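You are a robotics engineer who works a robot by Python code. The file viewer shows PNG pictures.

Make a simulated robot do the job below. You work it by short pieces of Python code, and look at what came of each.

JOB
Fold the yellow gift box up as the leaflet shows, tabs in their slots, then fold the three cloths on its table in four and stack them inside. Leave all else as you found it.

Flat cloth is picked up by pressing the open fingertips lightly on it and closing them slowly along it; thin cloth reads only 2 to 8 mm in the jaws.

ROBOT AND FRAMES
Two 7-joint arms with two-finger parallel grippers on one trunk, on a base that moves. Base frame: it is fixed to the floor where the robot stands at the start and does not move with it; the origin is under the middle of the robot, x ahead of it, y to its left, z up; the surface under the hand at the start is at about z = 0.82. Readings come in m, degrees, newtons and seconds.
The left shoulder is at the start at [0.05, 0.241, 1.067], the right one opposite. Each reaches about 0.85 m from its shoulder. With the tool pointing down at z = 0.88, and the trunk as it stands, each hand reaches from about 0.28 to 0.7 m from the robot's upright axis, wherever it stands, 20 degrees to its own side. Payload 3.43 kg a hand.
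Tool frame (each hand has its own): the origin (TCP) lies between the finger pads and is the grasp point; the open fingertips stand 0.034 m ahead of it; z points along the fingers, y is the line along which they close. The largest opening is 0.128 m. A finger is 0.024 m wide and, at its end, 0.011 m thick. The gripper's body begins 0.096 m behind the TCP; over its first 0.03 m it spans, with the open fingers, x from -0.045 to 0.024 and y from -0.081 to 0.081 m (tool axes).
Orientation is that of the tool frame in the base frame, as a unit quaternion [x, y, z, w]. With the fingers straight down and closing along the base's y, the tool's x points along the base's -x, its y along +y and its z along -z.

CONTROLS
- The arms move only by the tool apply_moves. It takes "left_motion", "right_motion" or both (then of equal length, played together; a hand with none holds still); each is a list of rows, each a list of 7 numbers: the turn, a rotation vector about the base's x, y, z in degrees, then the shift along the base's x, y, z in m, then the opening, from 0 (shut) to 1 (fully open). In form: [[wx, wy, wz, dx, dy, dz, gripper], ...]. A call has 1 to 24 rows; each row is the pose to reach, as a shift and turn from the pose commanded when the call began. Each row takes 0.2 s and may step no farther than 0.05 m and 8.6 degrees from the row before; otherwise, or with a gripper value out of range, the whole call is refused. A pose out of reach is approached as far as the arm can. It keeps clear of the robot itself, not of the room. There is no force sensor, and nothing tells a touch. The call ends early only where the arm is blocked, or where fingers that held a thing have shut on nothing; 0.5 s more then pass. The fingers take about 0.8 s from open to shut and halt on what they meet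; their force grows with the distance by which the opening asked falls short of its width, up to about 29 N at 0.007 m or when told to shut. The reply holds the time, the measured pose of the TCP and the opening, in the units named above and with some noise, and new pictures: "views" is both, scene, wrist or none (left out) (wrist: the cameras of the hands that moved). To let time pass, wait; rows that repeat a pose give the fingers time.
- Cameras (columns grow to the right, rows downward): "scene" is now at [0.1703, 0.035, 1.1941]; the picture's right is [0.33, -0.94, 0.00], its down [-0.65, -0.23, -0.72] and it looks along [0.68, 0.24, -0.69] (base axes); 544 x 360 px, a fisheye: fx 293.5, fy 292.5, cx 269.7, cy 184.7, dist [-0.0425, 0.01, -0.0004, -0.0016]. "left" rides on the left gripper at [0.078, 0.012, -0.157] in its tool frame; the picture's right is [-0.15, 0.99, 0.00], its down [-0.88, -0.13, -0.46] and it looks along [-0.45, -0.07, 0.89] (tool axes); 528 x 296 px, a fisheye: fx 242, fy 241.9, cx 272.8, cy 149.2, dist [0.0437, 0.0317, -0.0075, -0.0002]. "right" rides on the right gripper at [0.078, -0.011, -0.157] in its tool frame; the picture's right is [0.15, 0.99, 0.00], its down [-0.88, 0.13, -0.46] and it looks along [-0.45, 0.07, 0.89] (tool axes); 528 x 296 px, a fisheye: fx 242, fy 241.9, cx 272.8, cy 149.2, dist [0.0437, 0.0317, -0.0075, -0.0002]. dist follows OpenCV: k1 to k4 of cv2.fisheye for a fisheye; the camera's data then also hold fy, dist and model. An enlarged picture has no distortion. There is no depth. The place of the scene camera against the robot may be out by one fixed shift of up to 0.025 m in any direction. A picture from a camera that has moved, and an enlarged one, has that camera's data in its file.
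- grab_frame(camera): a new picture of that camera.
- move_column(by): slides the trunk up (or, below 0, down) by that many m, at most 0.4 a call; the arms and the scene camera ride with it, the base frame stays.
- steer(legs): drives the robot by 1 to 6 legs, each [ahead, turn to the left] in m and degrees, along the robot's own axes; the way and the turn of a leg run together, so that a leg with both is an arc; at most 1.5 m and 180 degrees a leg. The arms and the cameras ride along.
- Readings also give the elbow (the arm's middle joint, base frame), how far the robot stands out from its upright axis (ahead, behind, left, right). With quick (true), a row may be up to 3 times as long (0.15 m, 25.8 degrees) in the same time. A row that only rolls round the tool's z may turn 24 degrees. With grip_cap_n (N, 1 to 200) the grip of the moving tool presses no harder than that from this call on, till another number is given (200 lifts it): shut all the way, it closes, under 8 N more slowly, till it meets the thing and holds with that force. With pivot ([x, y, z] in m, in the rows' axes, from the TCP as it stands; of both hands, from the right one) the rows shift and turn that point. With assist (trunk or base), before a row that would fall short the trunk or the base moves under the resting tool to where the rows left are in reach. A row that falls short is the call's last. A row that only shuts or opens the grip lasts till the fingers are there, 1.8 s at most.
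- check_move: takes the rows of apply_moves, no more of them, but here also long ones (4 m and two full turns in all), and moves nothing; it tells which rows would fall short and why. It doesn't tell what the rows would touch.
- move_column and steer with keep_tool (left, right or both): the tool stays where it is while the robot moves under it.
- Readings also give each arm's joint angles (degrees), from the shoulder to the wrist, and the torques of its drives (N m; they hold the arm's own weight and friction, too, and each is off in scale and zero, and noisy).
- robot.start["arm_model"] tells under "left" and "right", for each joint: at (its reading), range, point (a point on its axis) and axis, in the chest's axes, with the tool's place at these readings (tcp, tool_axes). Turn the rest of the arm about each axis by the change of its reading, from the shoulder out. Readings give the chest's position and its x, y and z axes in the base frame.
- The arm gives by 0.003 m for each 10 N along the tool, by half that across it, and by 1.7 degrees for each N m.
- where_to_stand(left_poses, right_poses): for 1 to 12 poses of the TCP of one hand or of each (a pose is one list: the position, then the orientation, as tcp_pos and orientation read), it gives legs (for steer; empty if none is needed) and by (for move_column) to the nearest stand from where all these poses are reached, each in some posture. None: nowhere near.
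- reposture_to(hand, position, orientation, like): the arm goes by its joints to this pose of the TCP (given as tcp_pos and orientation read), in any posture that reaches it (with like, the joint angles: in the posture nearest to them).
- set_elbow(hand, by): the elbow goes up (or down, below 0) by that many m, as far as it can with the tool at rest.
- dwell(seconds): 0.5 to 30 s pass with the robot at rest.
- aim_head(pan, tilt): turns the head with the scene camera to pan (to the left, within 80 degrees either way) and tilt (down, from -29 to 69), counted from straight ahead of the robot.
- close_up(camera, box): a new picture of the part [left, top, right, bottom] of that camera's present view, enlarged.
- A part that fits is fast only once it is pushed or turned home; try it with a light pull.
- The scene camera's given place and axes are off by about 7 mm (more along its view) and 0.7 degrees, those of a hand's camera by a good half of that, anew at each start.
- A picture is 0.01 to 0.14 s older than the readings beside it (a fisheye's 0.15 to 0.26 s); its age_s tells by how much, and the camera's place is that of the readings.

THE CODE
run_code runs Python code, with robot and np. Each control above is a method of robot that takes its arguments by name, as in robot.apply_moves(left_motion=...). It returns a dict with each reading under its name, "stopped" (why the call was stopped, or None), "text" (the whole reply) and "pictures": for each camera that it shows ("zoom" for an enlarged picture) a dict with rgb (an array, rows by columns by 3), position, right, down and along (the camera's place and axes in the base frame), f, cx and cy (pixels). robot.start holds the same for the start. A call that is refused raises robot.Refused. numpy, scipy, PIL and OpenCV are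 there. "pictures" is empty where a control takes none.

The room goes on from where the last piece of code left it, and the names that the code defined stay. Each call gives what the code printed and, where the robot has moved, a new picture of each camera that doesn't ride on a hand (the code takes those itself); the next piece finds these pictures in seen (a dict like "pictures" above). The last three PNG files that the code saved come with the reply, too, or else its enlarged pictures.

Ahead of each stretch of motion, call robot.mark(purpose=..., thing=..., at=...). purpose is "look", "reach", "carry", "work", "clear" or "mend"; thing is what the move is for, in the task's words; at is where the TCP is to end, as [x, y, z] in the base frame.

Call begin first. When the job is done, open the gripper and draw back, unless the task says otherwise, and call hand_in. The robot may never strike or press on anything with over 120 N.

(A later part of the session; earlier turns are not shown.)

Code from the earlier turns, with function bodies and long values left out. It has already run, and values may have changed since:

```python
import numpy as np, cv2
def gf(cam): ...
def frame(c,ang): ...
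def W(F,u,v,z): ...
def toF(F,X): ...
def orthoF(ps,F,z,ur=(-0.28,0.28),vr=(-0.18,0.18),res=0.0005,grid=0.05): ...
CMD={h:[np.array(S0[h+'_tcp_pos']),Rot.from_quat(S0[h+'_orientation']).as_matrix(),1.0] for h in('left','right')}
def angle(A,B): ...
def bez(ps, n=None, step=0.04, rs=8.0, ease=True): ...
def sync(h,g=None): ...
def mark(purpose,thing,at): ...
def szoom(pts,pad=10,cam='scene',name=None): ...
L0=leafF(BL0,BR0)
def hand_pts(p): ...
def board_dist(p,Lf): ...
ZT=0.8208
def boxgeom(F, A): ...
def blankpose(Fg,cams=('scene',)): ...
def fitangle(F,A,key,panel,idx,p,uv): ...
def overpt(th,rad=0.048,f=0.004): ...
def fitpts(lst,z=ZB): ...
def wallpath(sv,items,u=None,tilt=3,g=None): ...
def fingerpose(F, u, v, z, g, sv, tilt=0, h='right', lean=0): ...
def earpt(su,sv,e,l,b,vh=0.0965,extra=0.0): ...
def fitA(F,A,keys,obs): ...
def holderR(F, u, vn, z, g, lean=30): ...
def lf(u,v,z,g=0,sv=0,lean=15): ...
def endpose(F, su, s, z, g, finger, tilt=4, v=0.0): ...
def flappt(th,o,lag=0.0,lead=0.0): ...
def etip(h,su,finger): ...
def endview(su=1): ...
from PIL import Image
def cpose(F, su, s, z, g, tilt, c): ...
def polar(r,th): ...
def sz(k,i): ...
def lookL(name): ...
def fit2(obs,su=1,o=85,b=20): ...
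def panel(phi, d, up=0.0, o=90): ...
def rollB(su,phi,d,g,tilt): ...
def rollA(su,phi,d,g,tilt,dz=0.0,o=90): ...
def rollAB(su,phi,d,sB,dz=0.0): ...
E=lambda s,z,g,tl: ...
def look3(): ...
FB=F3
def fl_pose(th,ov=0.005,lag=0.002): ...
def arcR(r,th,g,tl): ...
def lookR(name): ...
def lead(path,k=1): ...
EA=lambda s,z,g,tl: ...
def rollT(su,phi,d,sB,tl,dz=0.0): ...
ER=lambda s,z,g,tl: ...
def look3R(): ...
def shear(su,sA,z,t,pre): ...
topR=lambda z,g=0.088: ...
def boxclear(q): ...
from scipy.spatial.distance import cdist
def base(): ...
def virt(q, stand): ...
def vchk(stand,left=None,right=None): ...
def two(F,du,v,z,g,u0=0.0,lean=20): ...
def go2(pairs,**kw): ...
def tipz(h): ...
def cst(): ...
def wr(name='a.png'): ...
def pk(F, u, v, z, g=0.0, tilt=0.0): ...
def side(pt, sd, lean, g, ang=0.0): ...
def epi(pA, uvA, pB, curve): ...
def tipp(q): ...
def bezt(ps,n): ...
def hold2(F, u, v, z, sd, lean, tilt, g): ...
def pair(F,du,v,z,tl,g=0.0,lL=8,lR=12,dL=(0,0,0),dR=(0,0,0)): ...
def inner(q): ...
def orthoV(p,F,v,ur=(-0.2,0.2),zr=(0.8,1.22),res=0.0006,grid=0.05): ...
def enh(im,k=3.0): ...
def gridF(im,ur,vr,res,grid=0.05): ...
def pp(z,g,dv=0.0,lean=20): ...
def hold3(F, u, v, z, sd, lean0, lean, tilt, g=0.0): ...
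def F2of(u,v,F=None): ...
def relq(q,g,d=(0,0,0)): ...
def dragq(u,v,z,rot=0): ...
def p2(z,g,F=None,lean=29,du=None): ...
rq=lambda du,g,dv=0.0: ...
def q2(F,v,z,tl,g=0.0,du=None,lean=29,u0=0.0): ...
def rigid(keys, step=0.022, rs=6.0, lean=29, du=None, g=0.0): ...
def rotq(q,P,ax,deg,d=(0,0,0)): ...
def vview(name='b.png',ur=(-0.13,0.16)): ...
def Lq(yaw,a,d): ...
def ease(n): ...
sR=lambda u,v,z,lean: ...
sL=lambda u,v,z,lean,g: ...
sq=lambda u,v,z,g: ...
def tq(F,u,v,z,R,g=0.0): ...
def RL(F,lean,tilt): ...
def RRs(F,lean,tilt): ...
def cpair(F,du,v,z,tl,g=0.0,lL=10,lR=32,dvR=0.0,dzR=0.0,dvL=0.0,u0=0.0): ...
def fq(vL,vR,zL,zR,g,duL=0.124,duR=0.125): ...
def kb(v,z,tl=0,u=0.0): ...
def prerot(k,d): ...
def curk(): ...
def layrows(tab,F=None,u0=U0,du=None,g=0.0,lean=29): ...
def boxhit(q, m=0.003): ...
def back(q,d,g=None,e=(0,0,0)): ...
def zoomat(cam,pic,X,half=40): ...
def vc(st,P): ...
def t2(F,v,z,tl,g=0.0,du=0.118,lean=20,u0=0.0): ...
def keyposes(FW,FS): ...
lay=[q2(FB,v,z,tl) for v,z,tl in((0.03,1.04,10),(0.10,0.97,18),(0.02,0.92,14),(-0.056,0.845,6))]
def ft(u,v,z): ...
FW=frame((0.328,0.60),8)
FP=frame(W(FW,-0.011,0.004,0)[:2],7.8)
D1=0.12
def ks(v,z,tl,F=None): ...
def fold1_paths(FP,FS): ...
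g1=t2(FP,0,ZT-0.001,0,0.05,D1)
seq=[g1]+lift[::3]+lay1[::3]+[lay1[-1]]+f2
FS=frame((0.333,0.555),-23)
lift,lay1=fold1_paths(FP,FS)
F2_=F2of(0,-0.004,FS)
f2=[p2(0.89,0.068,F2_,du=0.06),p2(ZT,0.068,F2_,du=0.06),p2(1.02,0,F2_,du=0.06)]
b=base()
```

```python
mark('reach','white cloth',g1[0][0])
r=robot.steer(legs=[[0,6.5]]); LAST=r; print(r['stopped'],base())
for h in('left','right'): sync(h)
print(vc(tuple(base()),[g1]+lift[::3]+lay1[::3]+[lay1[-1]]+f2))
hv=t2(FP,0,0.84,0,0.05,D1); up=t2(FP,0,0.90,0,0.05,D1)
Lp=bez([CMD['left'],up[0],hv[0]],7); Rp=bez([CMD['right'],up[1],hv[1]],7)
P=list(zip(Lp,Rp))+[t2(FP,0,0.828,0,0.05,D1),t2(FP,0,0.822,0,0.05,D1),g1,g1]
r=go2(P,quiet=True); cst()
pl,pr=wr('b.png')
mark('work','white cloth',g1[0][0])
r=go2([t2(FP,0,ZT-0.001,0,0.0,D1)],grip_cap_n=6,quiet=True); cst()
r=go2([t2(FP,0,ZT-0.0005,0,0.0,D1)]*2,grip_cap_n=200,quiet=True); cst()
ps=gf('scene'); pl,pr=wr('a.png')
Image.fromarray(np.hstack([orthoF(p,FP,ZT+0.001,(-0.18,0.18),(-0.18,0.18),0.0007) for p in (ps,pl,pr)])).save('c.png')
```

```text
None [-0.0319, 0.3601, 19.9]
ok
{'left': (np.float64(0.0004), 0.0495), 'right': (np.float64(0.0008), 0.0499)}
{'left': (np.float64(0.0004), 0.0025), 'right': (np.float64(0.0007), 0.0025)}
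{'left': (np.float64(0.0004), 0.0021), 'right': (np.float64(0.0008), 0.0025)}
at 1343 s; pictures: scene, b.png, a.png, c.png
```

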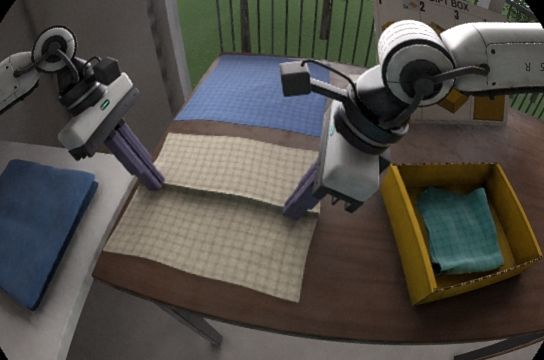

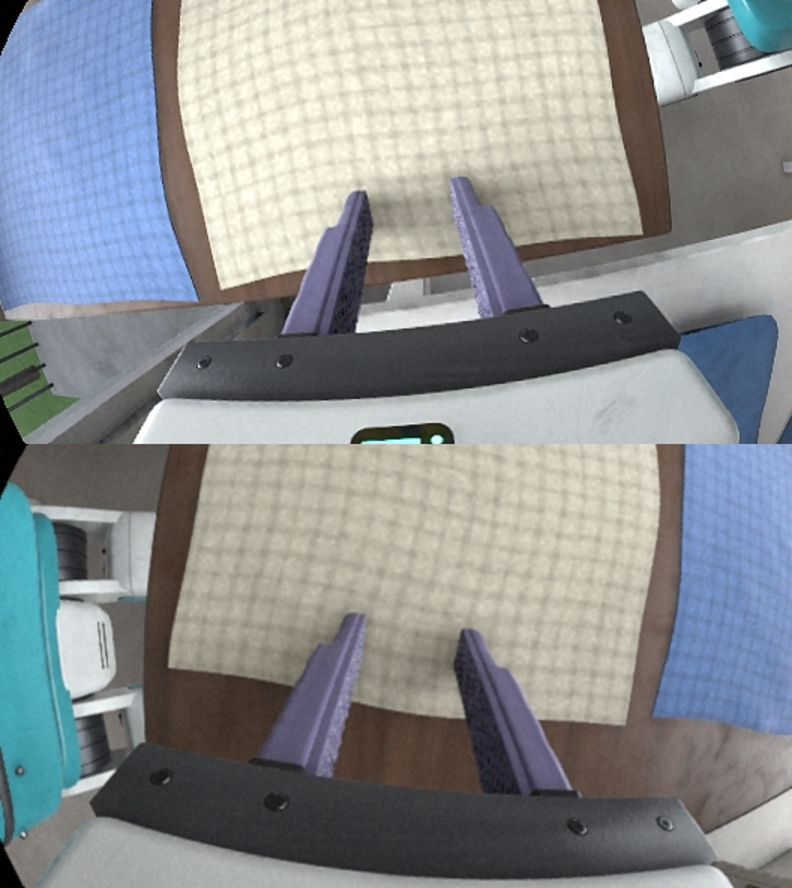

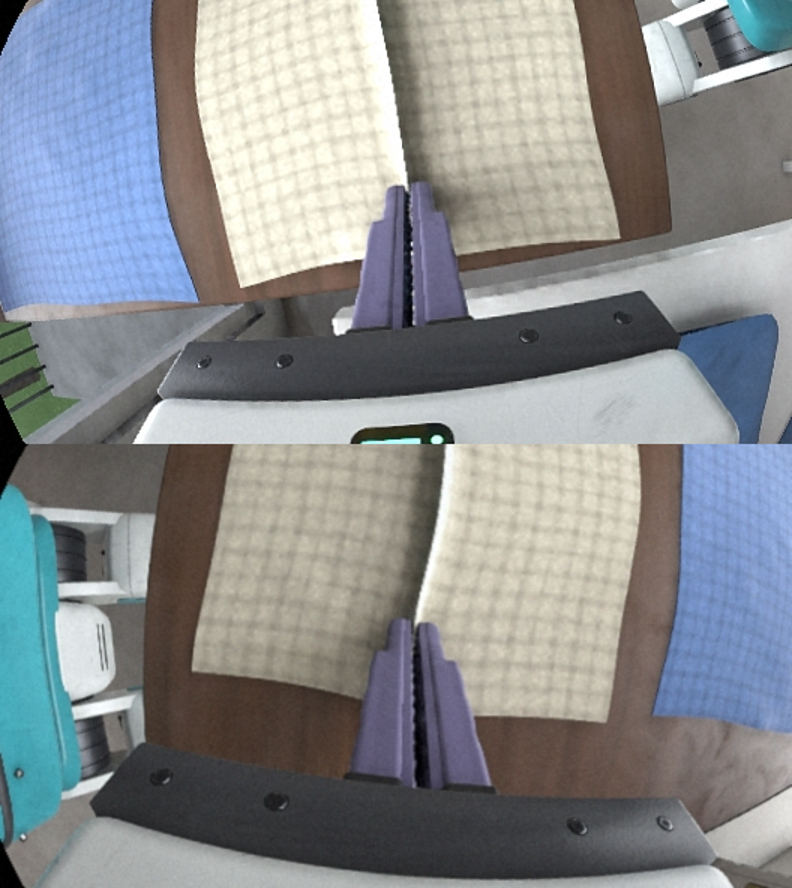

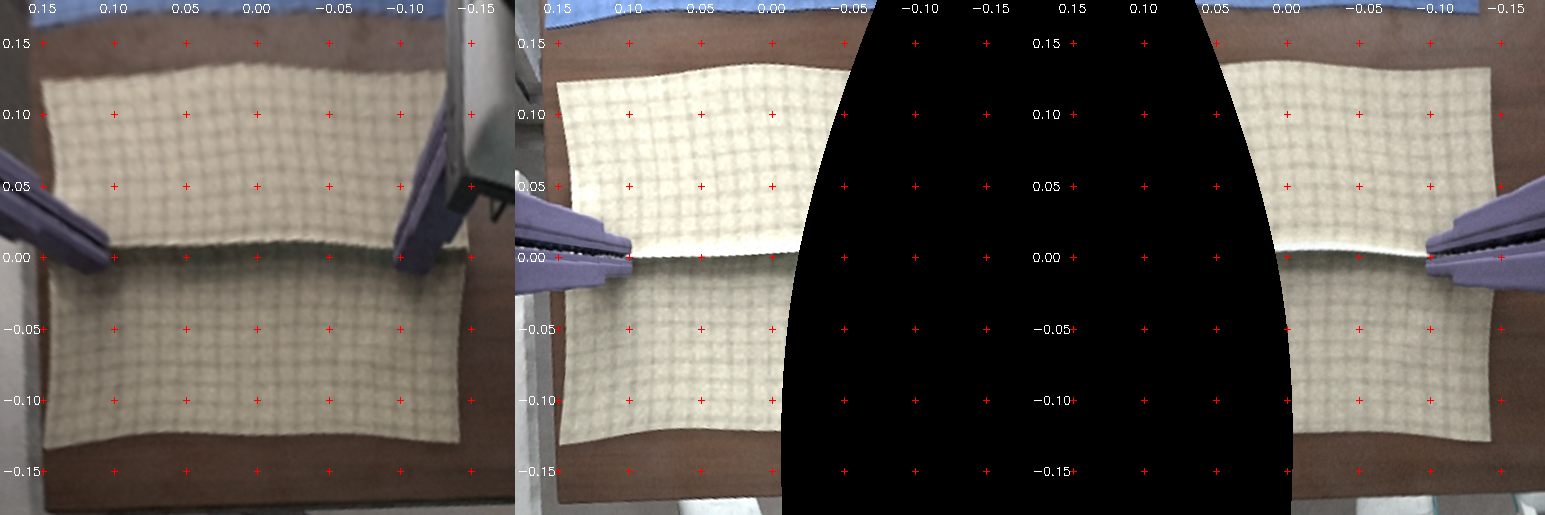

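```python
def fold1_paths(FP,FS):
    k0=ks(0,ZT,0,FP)
    lift=rigid([k0,ks(0,0.995,0,FP),ks(0,1.005,0,FP),ks(0,1.005,4,FP),ks(0.10,1.0,16,FS),ks(0.116,0.972,20,FS)],step=0.022,lean=20,du=D1)
    tab=[(0.116,0.961,20),(0.110,0.951,20),(0.097,0.943,19),(0.081,0.933,18),(0.062,0.919,17),(0.042,0.903,16),(0.022,0.886,15),(0.002,0.869,14),(-0.018,0.853,13),(-0.037,0.839,12),(-0.05,0.831,12),(-0.055,0.829,12)]
    return lift,[t2(FS,v,z,tl,du=D1) for v,z,tl in tab]
lift,lay1=fold1_paths(FP,FS)
mark('work','white cloth',lay1[-1][0][0])
r=go2(lift+[lift[-1]],quiet=True); cst()
ps=gf('scene'); pl,pr=wr('a.png'); Image.fromarray(ps['rgb']).resize((1088,720)).save('b.png')
```

```text
{'left': (np.float64(0.1514), 0.0021), 'right': (np.float64(0.1515), 0.0025)}
at 1348 s; pictures: scene, a.png, b.png
```

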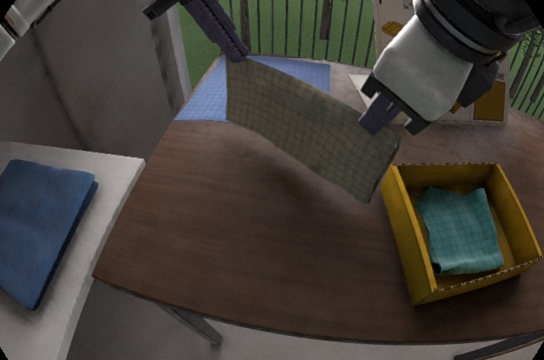

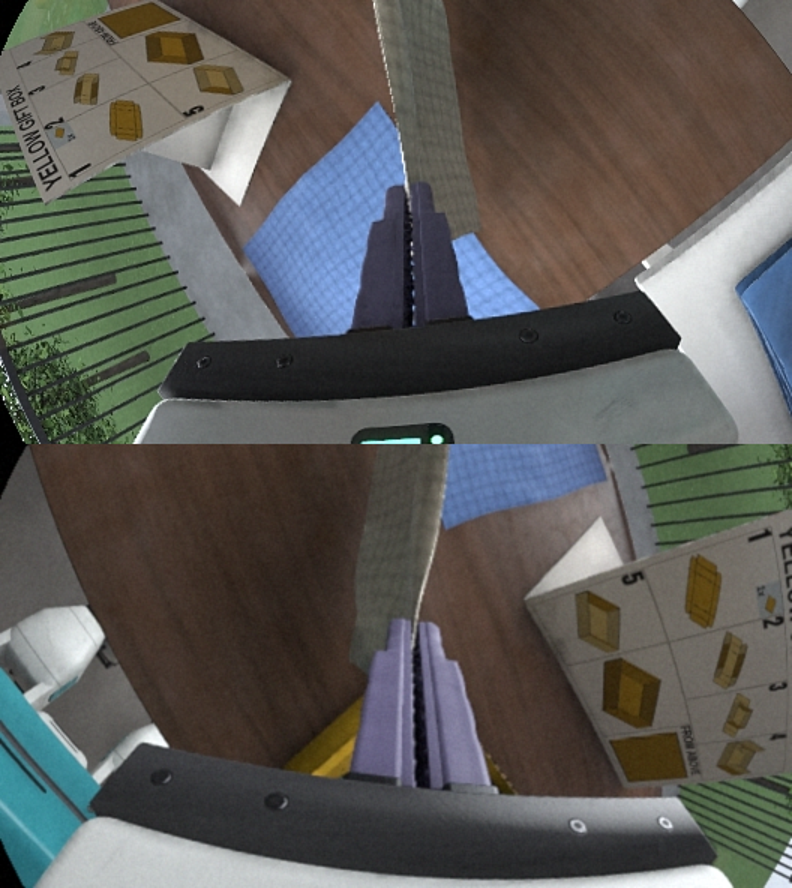

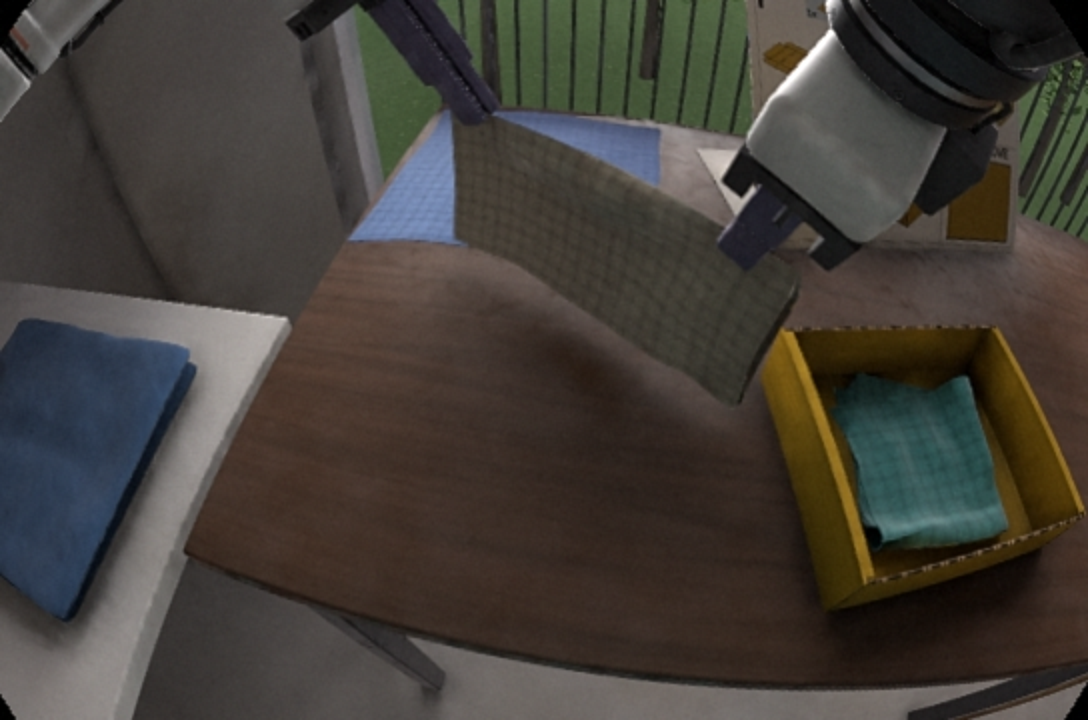

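```python
r=go2(lay1+[lay1[-1]],quiet=True); cst()
ps=gf('scene'); pl,pr=wr('a.png')
Image.fromarray(np.hstack([orthoF(p,FS,ZT+0.002,(-0.18,0.18),(-0.12,0.14),0.0007) for p in (ps,pl,pr)])).save('c.png')
```

```text
{'left': (np.float64(0.008), 0.0021), 'right': (np.float64(0.0087), 0.0025)}
at 1351 s; pictures: scene, a.png, c.png
```

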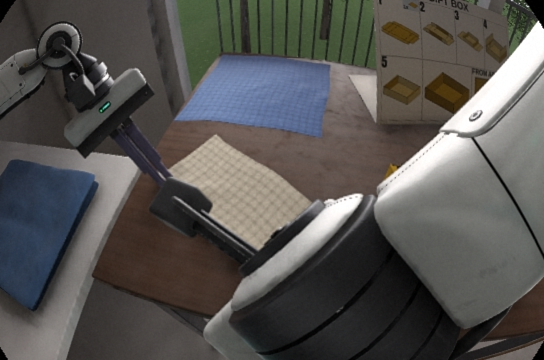

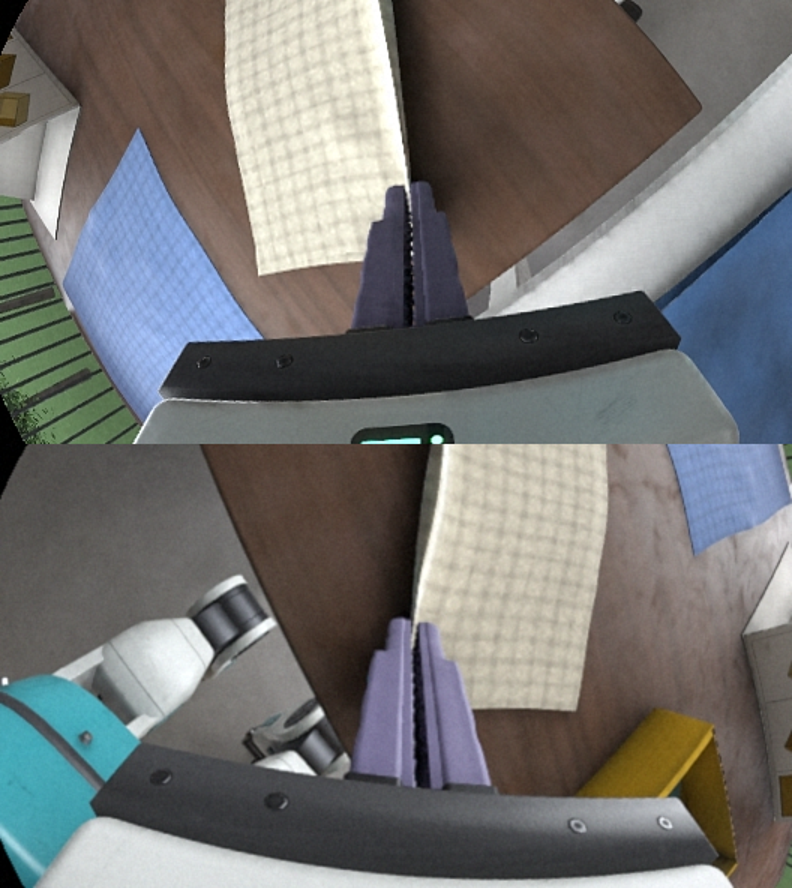

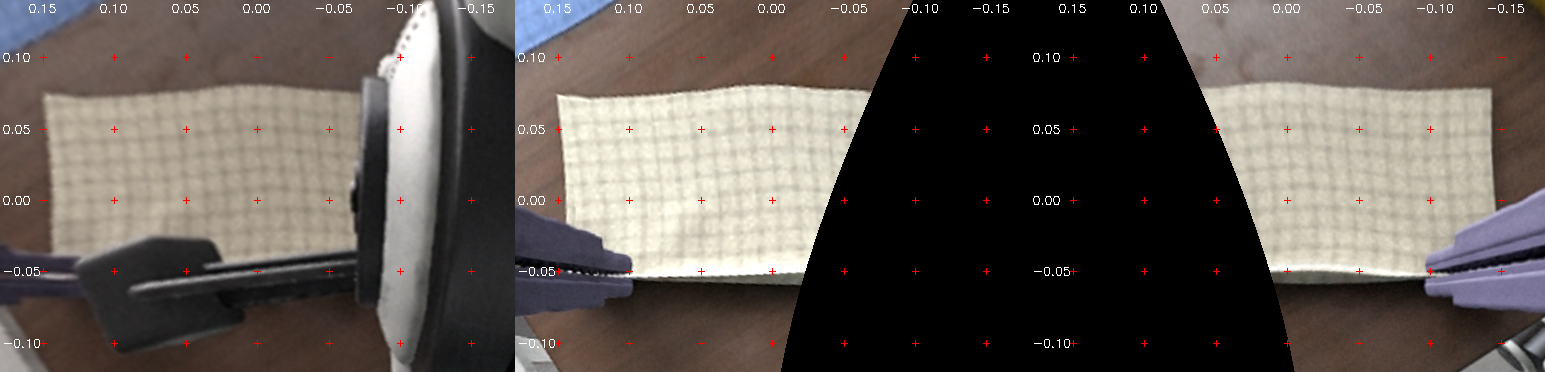

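```python
def to_fold2(FS,u,v,du,g=0.066):
    F2_=F2of(u,v,FS); a=t2(FS,-0.056,0.831,12,0.03,D1)
    rel=[t2(FS,-0.055,0.830,12,0.028,D1),a,a,tuple(back(q,0.012) for q in a),tuple(back(q,0.028) for q in a)]
    hv=p2(0.865,g,F2_,du=du)
    # the hands circle each other: keys in (x,y,ang,z,tilt,du,lean,gap)
    c0=W(FS,0,-0.061,0); K=np.array([[c0[0],c0[1],FS['ang'],0.857,12,D1+0.009,20,0.03],[c0[0],c0[1],FS['ang']+10,0.91,8,D1+0.01,22,0.04],[F2_['c'][0],F2_['c'][1],F2_['ang']-10,0.91,0,du+0.02,28,g],[F2_['c'][0],F2_['c'][1],F2_['ang'],0.865,0,du,29,g]])
    def ev(t):
        Q=K
        while len(Q)>1: Q=Q[:-1]*(1-t)+Q[1:]*t
        x,y,an,z,tl,d_,ln,gg=Q[0]; return q2(frame((x,y),an),0,z,tl,gg,d_,ln)
    T=np.linspace(0,1,81); Q=[ev(t) for t in T]
    c=np.r_[0,np.cumsum([max(max(np.linalg.norm(Q[i+1][h][0]-Q[i][h][0])/0.035,angle(Q[i+1][h][1],Q[i][h][1])/7.5) for h in(0,1))+1e-6 for i in range(80)])]
    n=int(np.ceil(c[-1]))+1; w=np.ones(n); w[0]=0.6; w[-1]=0.5
    return F2_,rel,[ev(np.interp(x,c,T)) for x in np.cumsum(w)/w.sum()*c[-1]]
F2,rel,sw=to_fold2(FS,0.001,0.002,0.055); DU=0.055
print(len(sw),min(cdist(hand_pts(a),hand_pts(b)).min() for a,b in rel+sw),min(boxhit(b) for a,b in rel+sw),min(board_dist(b,L0) for a,b in rel+sw))
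print(vc(tuple(base()),rel+sw+[p2(ZT,0.066)]))
mark('clear','white cloth',rel[-1][0][0]); r=go2(rel,quiet=True)
mark('reach','white cloth',sw[-1][0][0]); r=go2(sw+[sw[-1]]); cst()
ps=gf('scene'); pl,pr=wr('a.png')
Image.fromarray(np.vstack([orthoF(p,FS,ZT+0.003,(-0.2,0.2),(-0.11,0.11),0.0005) for p in (pl,pr)])).save('c.png')
```

```text
14 0.06801825405730909 0.1028 0.19513445842093777
ok
t 1356.0
left tcp [0.2785 0.579  0.9006] err mm [-0.6  0.   0. ] deg 0.18 gap 0.0642 q [102.0, 51.7, -92.3, 139.8, -101.4, 68.9, 49.1]
right tcp [0.3903 0.5318 0.9002] err mm [-1.1  0.5 -0.4] deg 0.16 gap 0.0665 q [99.9, 14.1, -98.7, 69.6, -50.1, 84.4, -84.5]
{'left': (np.float64(0.0443), 0.0642), 'right': (np.float64(0.0438), 0.0665)}
at 1356 s; pictures: scene, a.png, c.png
```

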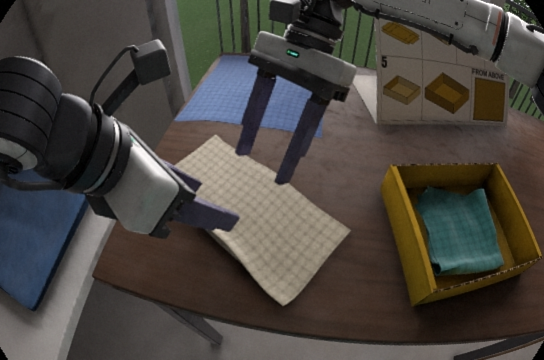

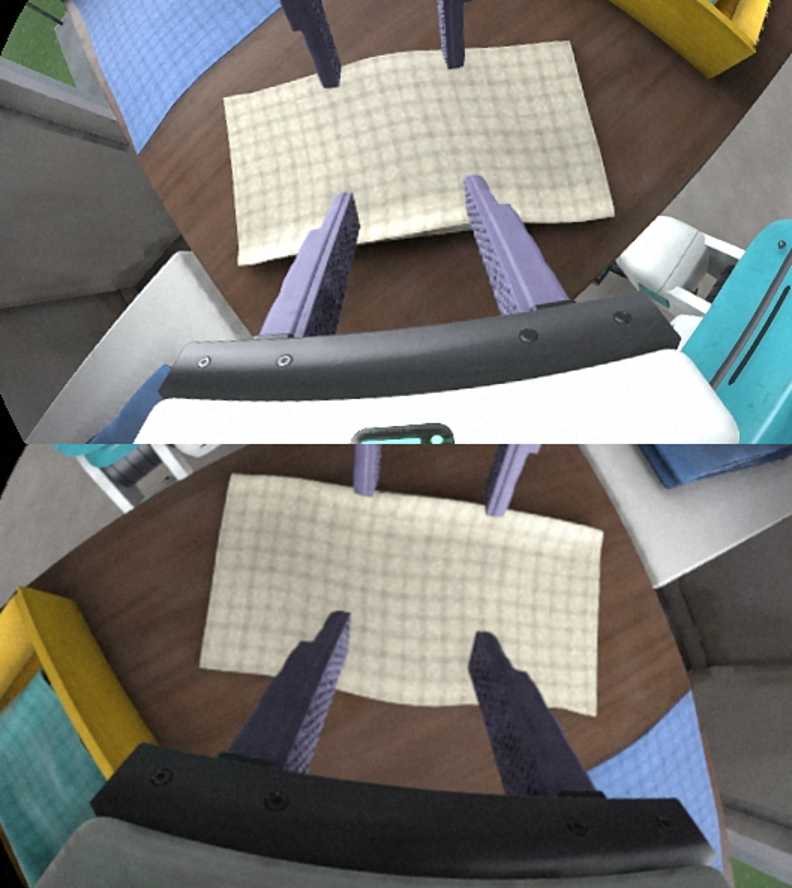

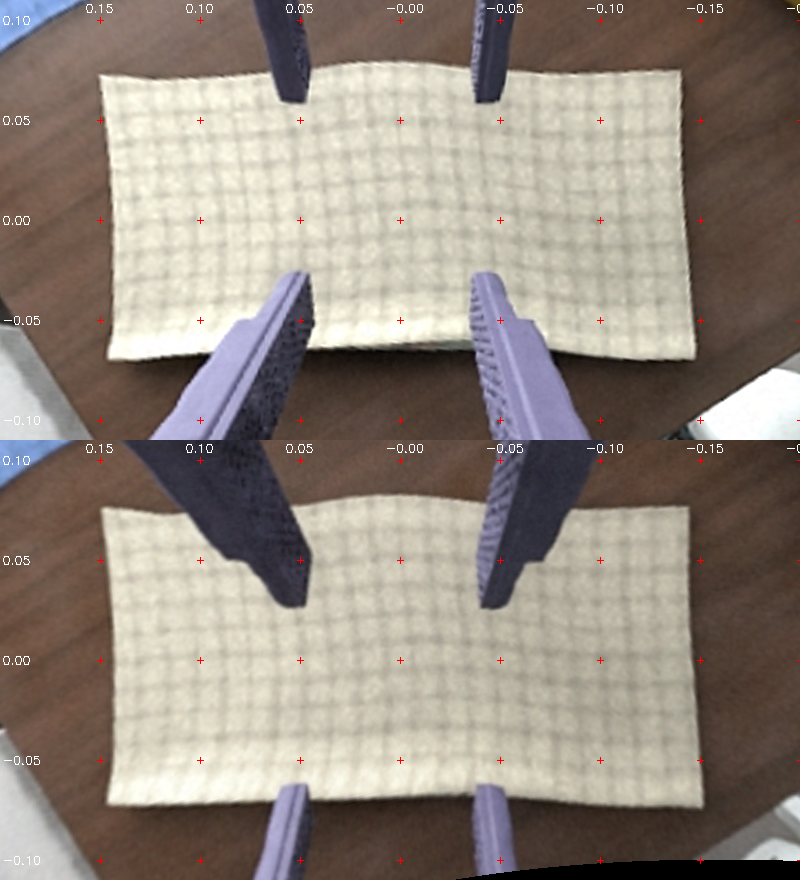

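```python
F2=F2of(0.0,0.0045,FS); DU=0.0525
gL,gR=p2(ZT-0.001,0.066); print(cdist(hand_pts(gL),hand_pts(gR)).min())
mark('reach','white cloth',gL[0])
r=go2([p2(0.845,0.066),p2(0.829,0.066),p2(0.822,0.066),(gL,gR),(gL,gR)],quiet=True); cst()
mark('work','white cloth',gL[0])
r=go2([p2(ZT-0.001,0.0)],grip_cap_n=6,quiet=True); cst()
r=go2([p2(ZT-0.001,0.0)]*2,grip_cap_n=200,quiet=True); cst()
ps=gf('scene'); pl,pr=wr('a.png')
Image.fromarray(np.vstack([orthoF(p,FS,ZT+0.003,(-0.2,0.2),(-0.11,0.11),0.0005) for p in (pl,pr)])).save('c.png')
```

```text
0.063018254057309
{'left': (np.float64(0.0009), 0.0642), 'right': (np.float64(0.002), 0.0637)}
{'left': (np.float64(0.001), 0.0076), 'right': (np.float64(0.0021), 0.0133)}
{'left': (np.float64(0.0009), 0.0074), 'right': (np.float64(0.0021), 0.0046)}
at 1363 s; pictures: scene, a.png, c.png
```

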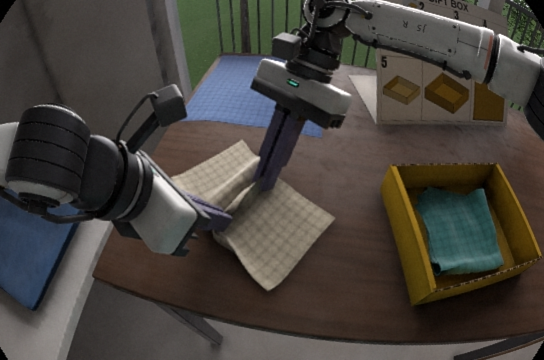

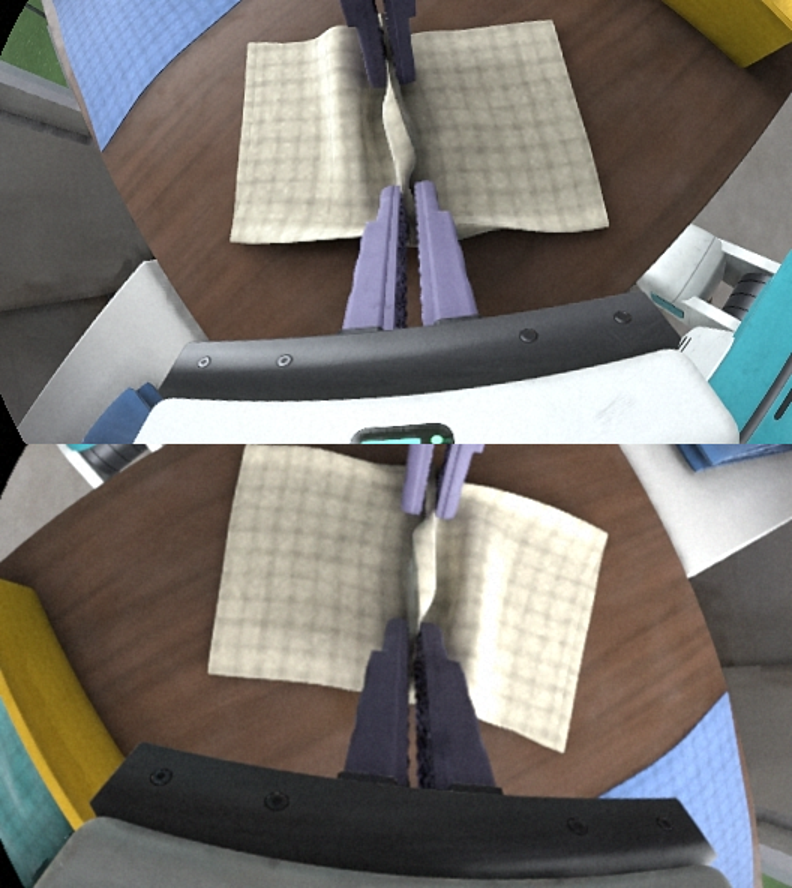

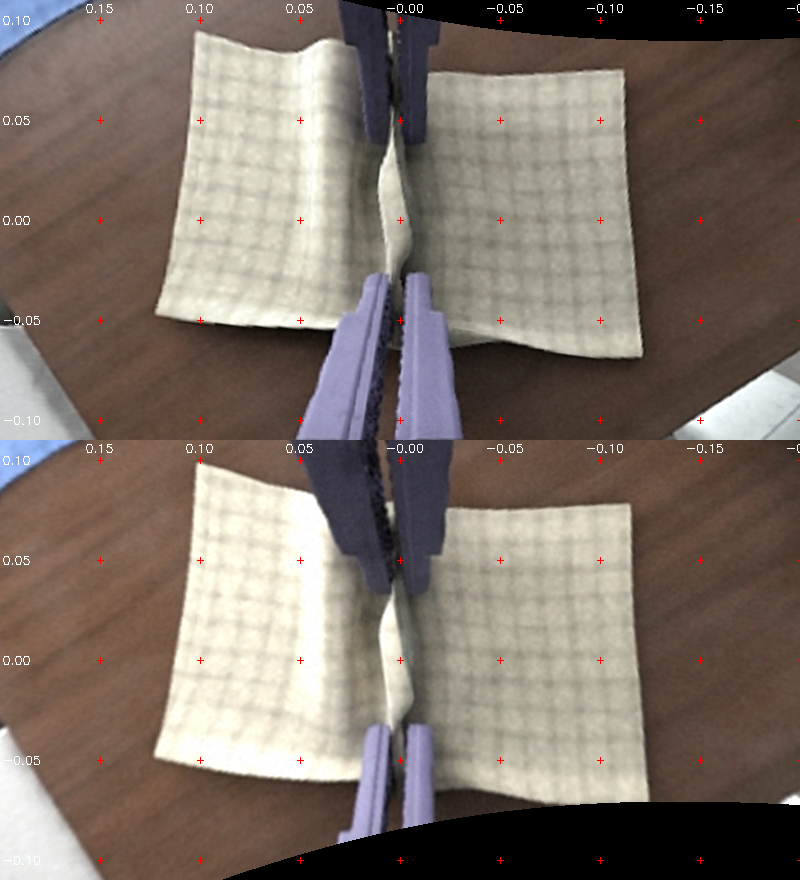

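```python
mark('work','white cloth',p2(0.90,0)[0][0])
r=go2([p2(z,0.0) for z in (0.825,0.835,0.85,0.867,0.884,0.897,0.903,0.903)],quiet=True); cst()
ps=gf('scene'); pl,pr=wr('a.png')
z=szoom([W(FS,u,v,zz) for u in(-0.11,0.11) for v in(-0.08,0.09) for zz in(0.82,0.92)],5); Image.fromarray(z['rgb']).resize((900,int(900*z['rgb'].shape[0]/z['rgb'].shape[1]))).save('b.png')
```

```text
{'left': (np.float64(0.0825), 0.003), 'right': (np.float64(0.0828), 0.0039)}
at 1365 s; pictures: scene, a.png, b.png
```

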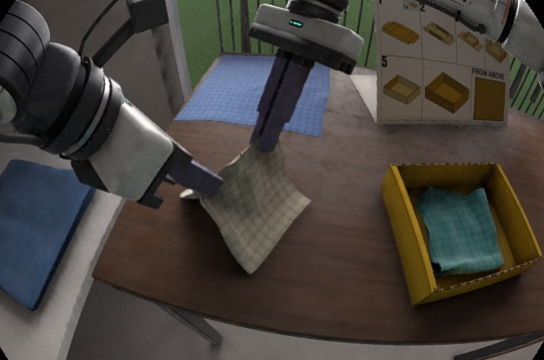

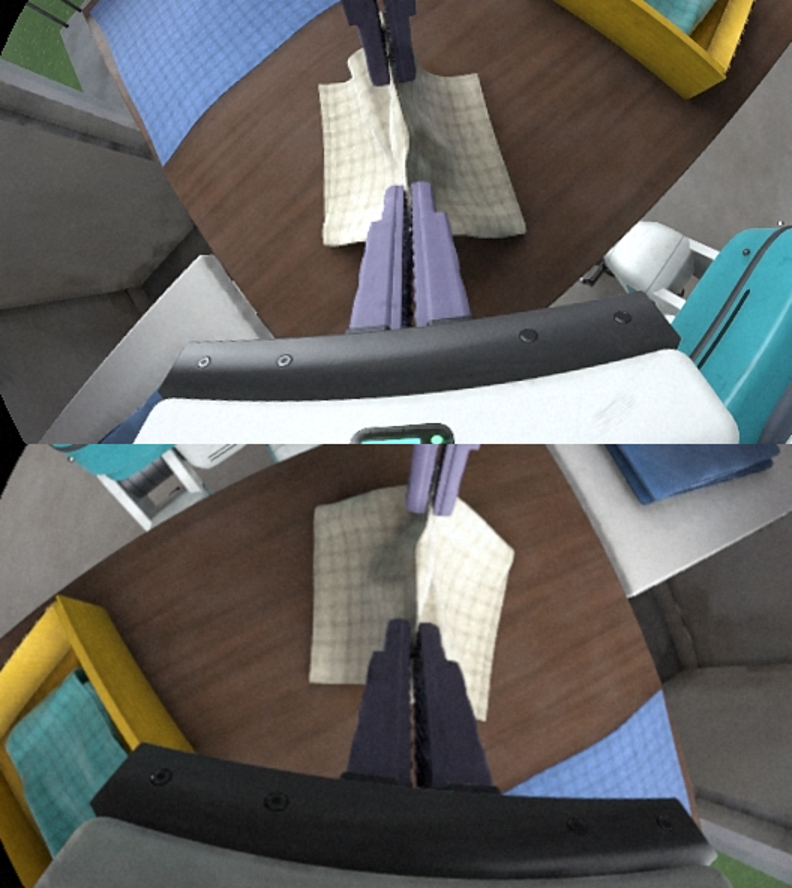

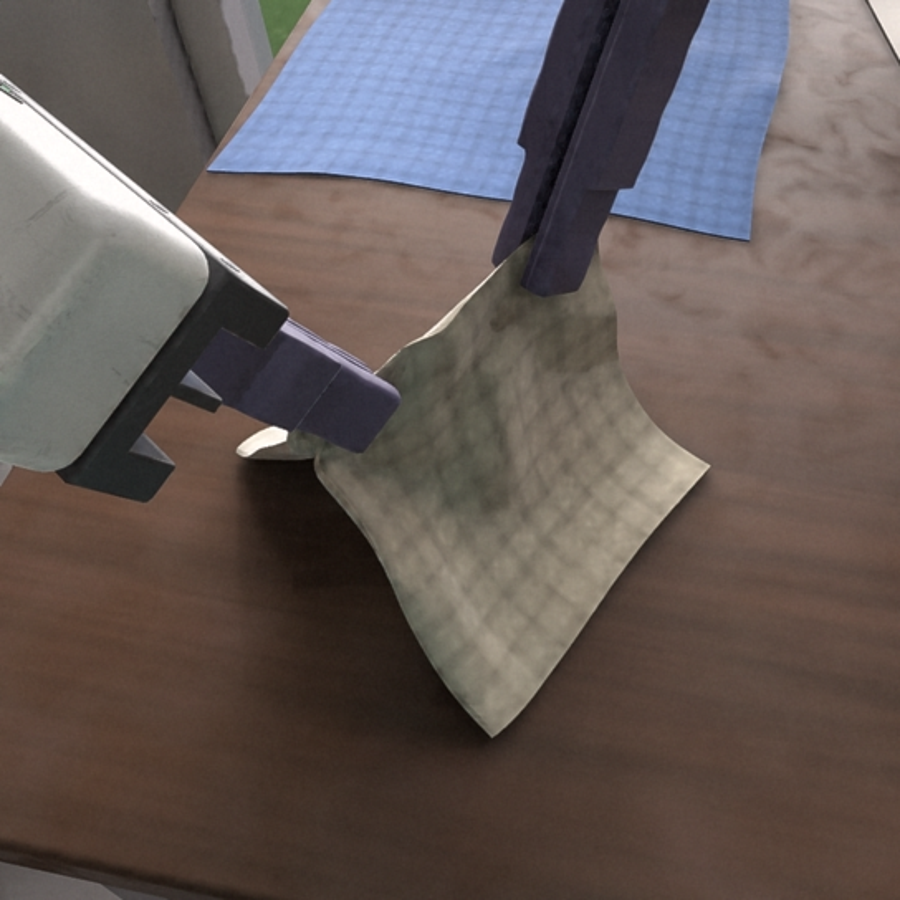

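```python
k0=(F2['c'][0],F2['c'][1],F2['ang'],0.903,0); k1=kb(0.02,1.035,5,0.0)
P=rigid([k0,k0[:3]+(1.04,0),k0[:3]+(1.045,0),k1[:3]+(1.045,5),k1],step=0.03)
print(len(P),min(board_dist(b,L0) for a,b in P),min(board_dist(a,L0) for a,b in P))
print([toF(FB,(tipp(a)+tipp(b))/2).round(3).tolist() for a,b in P])
mark('carry','white cloth',P[-1][0][0])
r=go2(P+[P[-1]]*2); cst()
ps=gf('scene'); pl,pr=wr('a.png'); Image.fromarray(ps['rgb']).resize((1088,720)).save('b.png')
Image.fromarray(np.hstack([orthoF(p,FB,0.915,(-0.14,0.14),(-0.12,0.14),0.0005) for p in (pl,pr)])).save('c.png')
```

```text
17 0.21904410751203462 0.3095831071524183
[[0.337, 0.08, 0.923], [0.336, 0.08, 0.952], [0.332, 0.079, 0.98], [0.319, 0.077, 1.004], [0.299, 0.073, 1.021], [0.275, 0.069, 1.031], [0.25, 0.065, 1.037], [0.225, 0.06, 1.041], [0.199, 0.055, 1.044], [0.173, 0.051, 1.045], [0.147, 0.046, 1.046], [0.12, 0.041, 1.047], [0.094, 0.036, 1.047], [0.067, 0.032, 1.047], [0.04, 0.027, 1.046], [0.013, 0.022, 1.044], [-0.0, 0.019, 1.041]]
t 1369.4
left tcp [0.39   0.2725 1.0703] err mm [-0.4 -0.1 -0.1] deg 0.26 gap 0.003 q [114.3, -9.3, -76.7, 75.0, -74.9, 75.3, 2.4]
right tcp [0.4365 0.166  1.0705] err mm [-0.7  0.6  0.1] deg 0.5 gap 0.0039 q [125.2, 76.8, -91.9, 95.6, -51.0, 105.5, -62.3]
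{'left': (np.float64(0.2141), 0.003), 'right': (np.float64(0.2142), 0.0039)}
at 1370 s; pictures: scene, a.png, b.png, c.png
```

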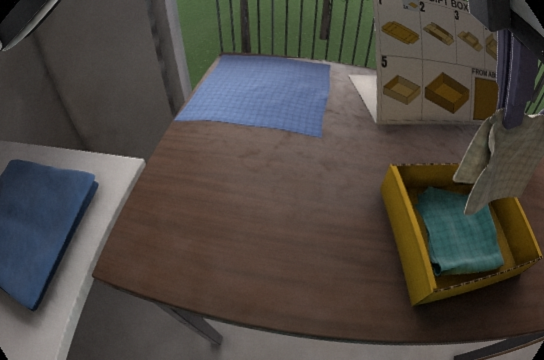

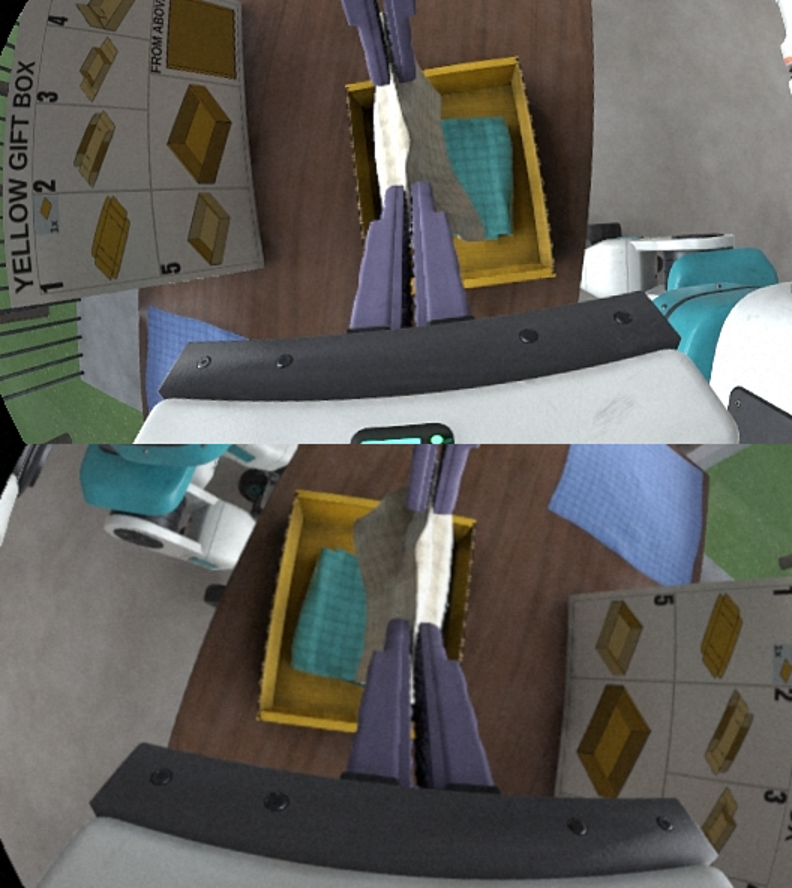

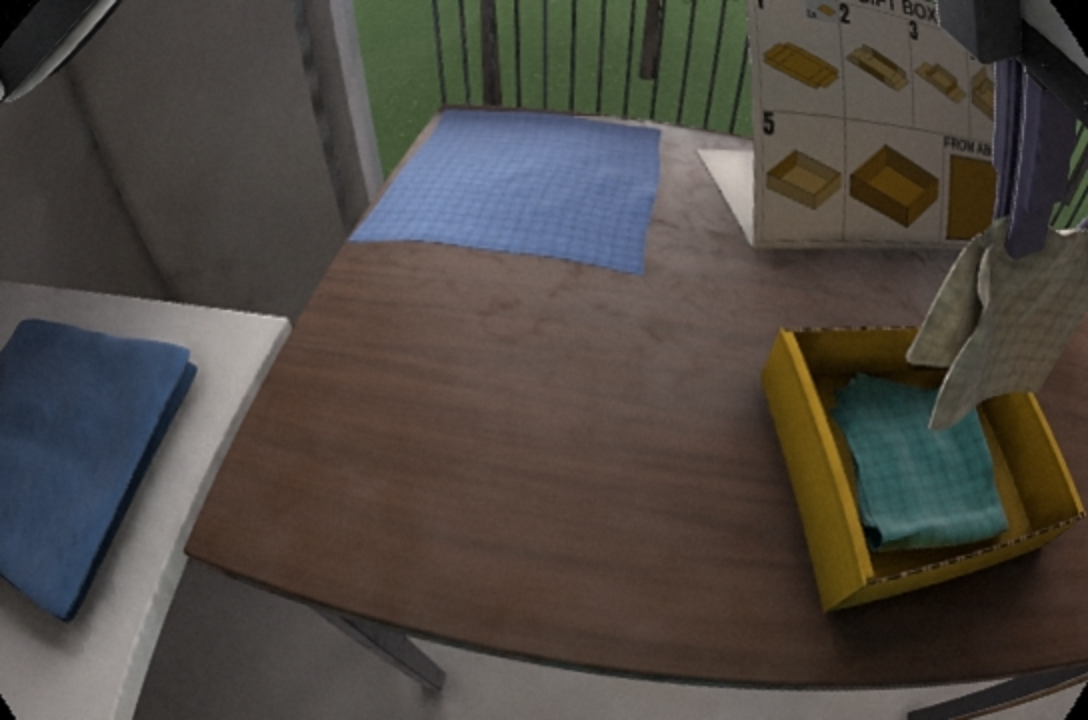

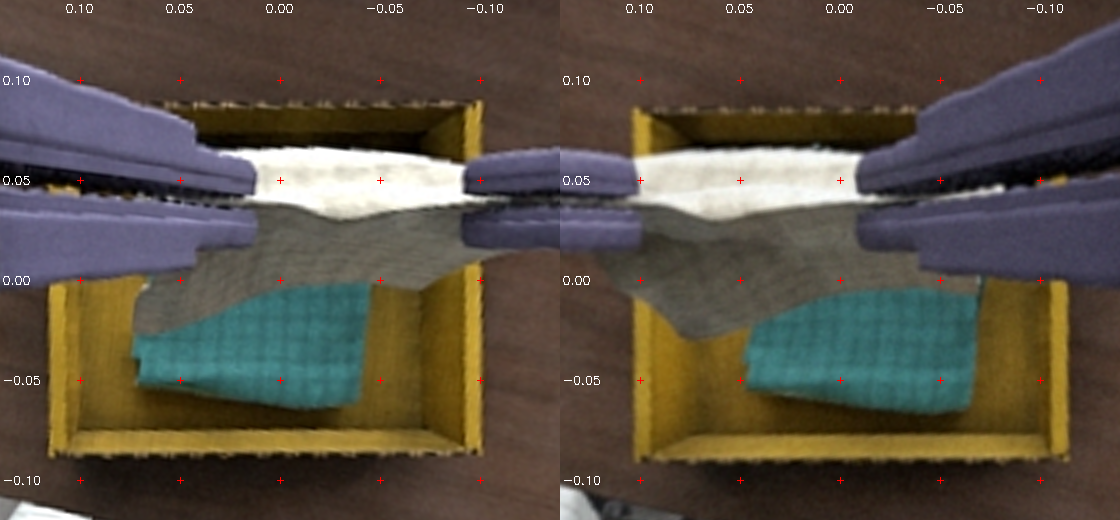

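```python
U0=-0.002
P=rigid([k1,kb(0.018,1.005,9,U0),kb(0.02,0.975,16,U0),kb(0.06,0.97,24,U0),kb(0.106,0.966,26,U0)],step=0.015,rs=4)
print([toF(FB,tipp(p[1])).round(3).tolist() for p in P])
mark('carry','white cloth',P[-1][0][0])
r=go2(P+[P[-1]]*2,quiet=True); cst()
ps=gf('scene'); pl,pr=wr('a.png'); Image.fromarray(ps['rgb']).resize((1088,720)).save('b.png')
Image.fromarray(np.hstack([orthoF(p,FB,0.845,(-0.14,0.14),(-0.12,0.14),0.0005) for p in (ps,pl,pr)])).save('c.png')
```

```text
[[-0.042, 0.019, 1.034], [-0.043, 0.019, 1.02], [-0.044, 0.022, 1.007], [-0.044, 0.029, 0.995], [-0.044, 0.04, 0.985], [-0.044, 0.054, 0.979], [-0.044, 0.068, 0.976], [-0.044, 0.082, 0.973], [-0.044, 0.096, 0.972], [-0.044, 0.103, 0.971]]
{'left': (np.float64(0.1451), 0.003), 'right': (np.float64(0.1449), 0.0039)}
at 1372 s; pictures: scene, a.png, b.png, c.png
```

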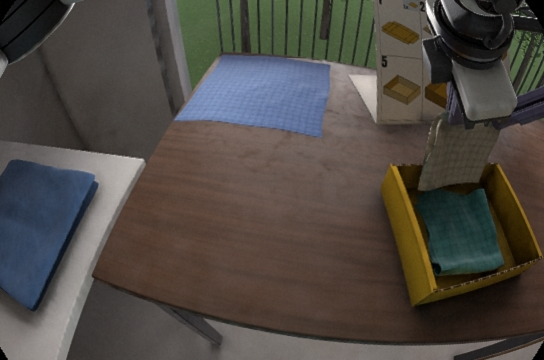

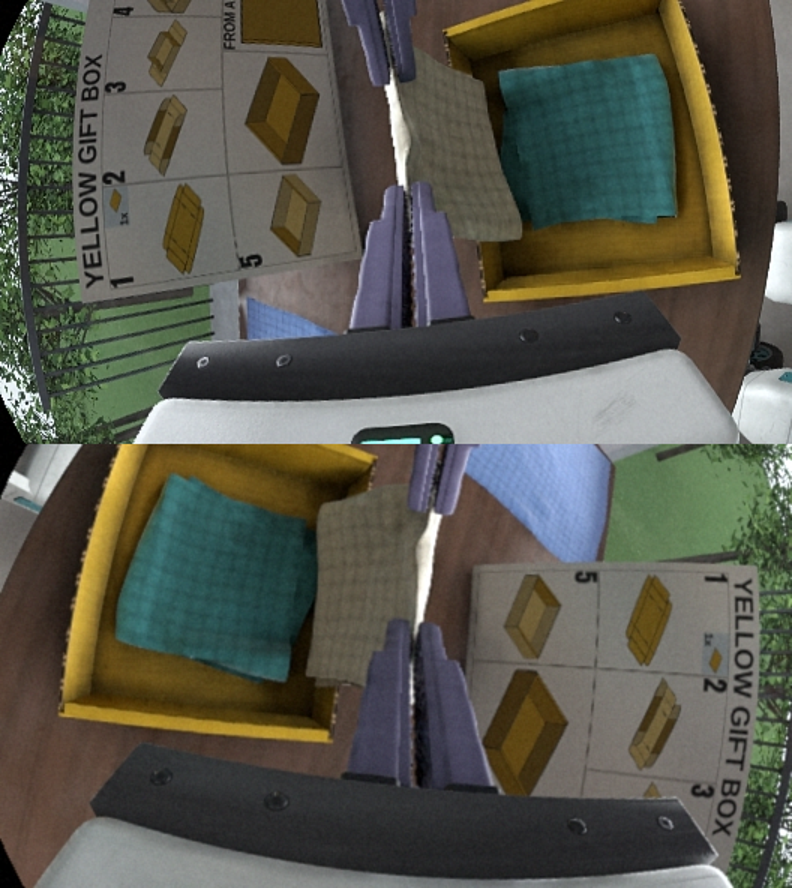

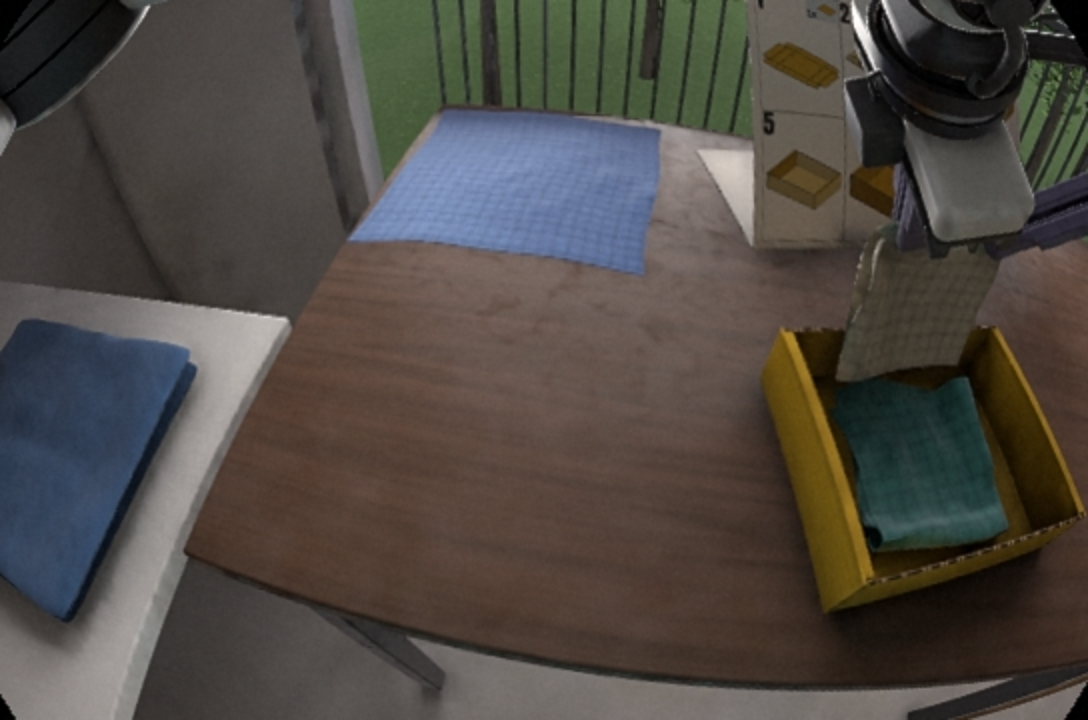

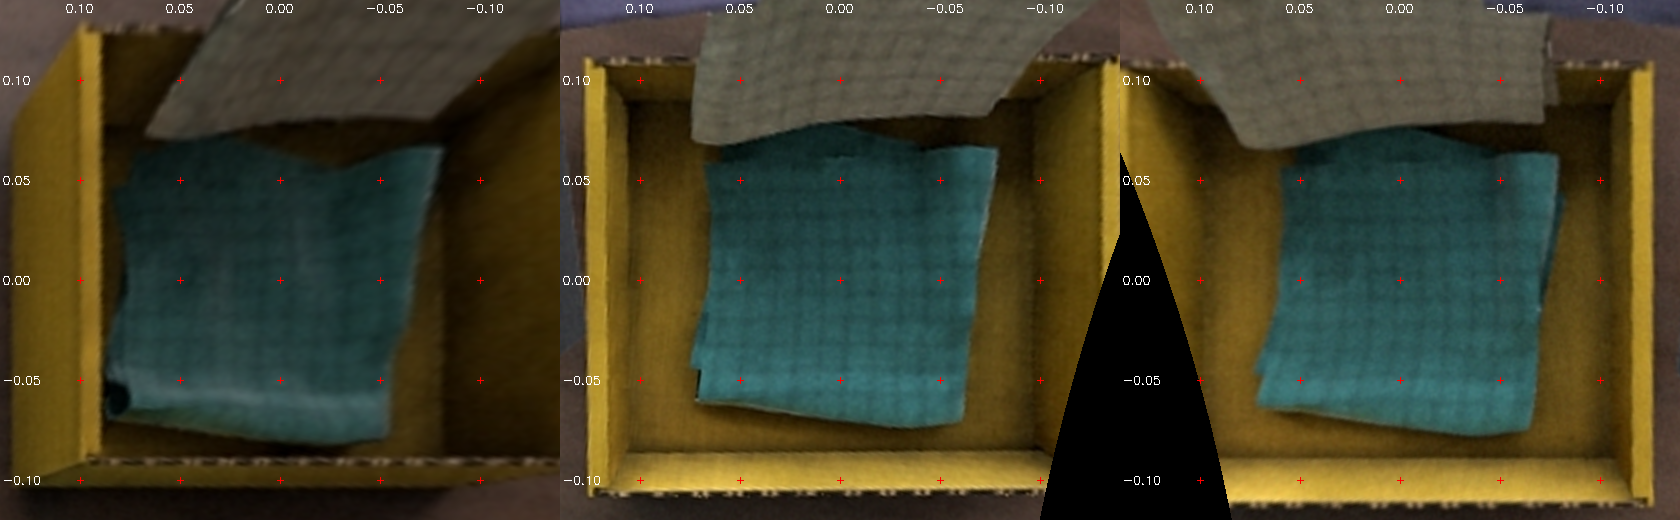

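```python
tab=[(0.106,0.958,0.956,26),(0.102,0.947,0.945,26),(0.092,0.943,0.941,25),(0.078,0.941,0.939,24),(0.063,0.938,0.935,22),(0.047,0.932,0.929,20),(0.031,0.922,0.919,18),(0.015,0.909,0.907,16),(0,0.896,0.894,14),(-0.015,0.882,0.881,12),(-0.03,0.868,0.868,10),(-0.043,0.856,0.856,8),(-0.052,0.847,0.847,7),(-0.056,0.843,0.843,6)]
P=layrows(tab,u0=U0)
print(min(min(boxhit(a),boxhit(b)) for a,b in P))
mark('carry','white cloth',P[-1][0][0])
r=go2(P+[P[-1]],quiet=True); cst()
ps=gf('scene'); pl,pr=wr('a.png')
Image.fromarray(np.hstack([orthoF(p,FB,0.835,(-0.14,0.14),(-0.12,0.14),0.0005) for p in (ps,pl,pr)])).save('c.png')
```

```text
0.0161
{'left': (np.float64(0.0225), 0.0032), 'right': (np.float64(0.0225), 0.0039)}
at 1376 s; pictures: scene, a.png, c.png
```

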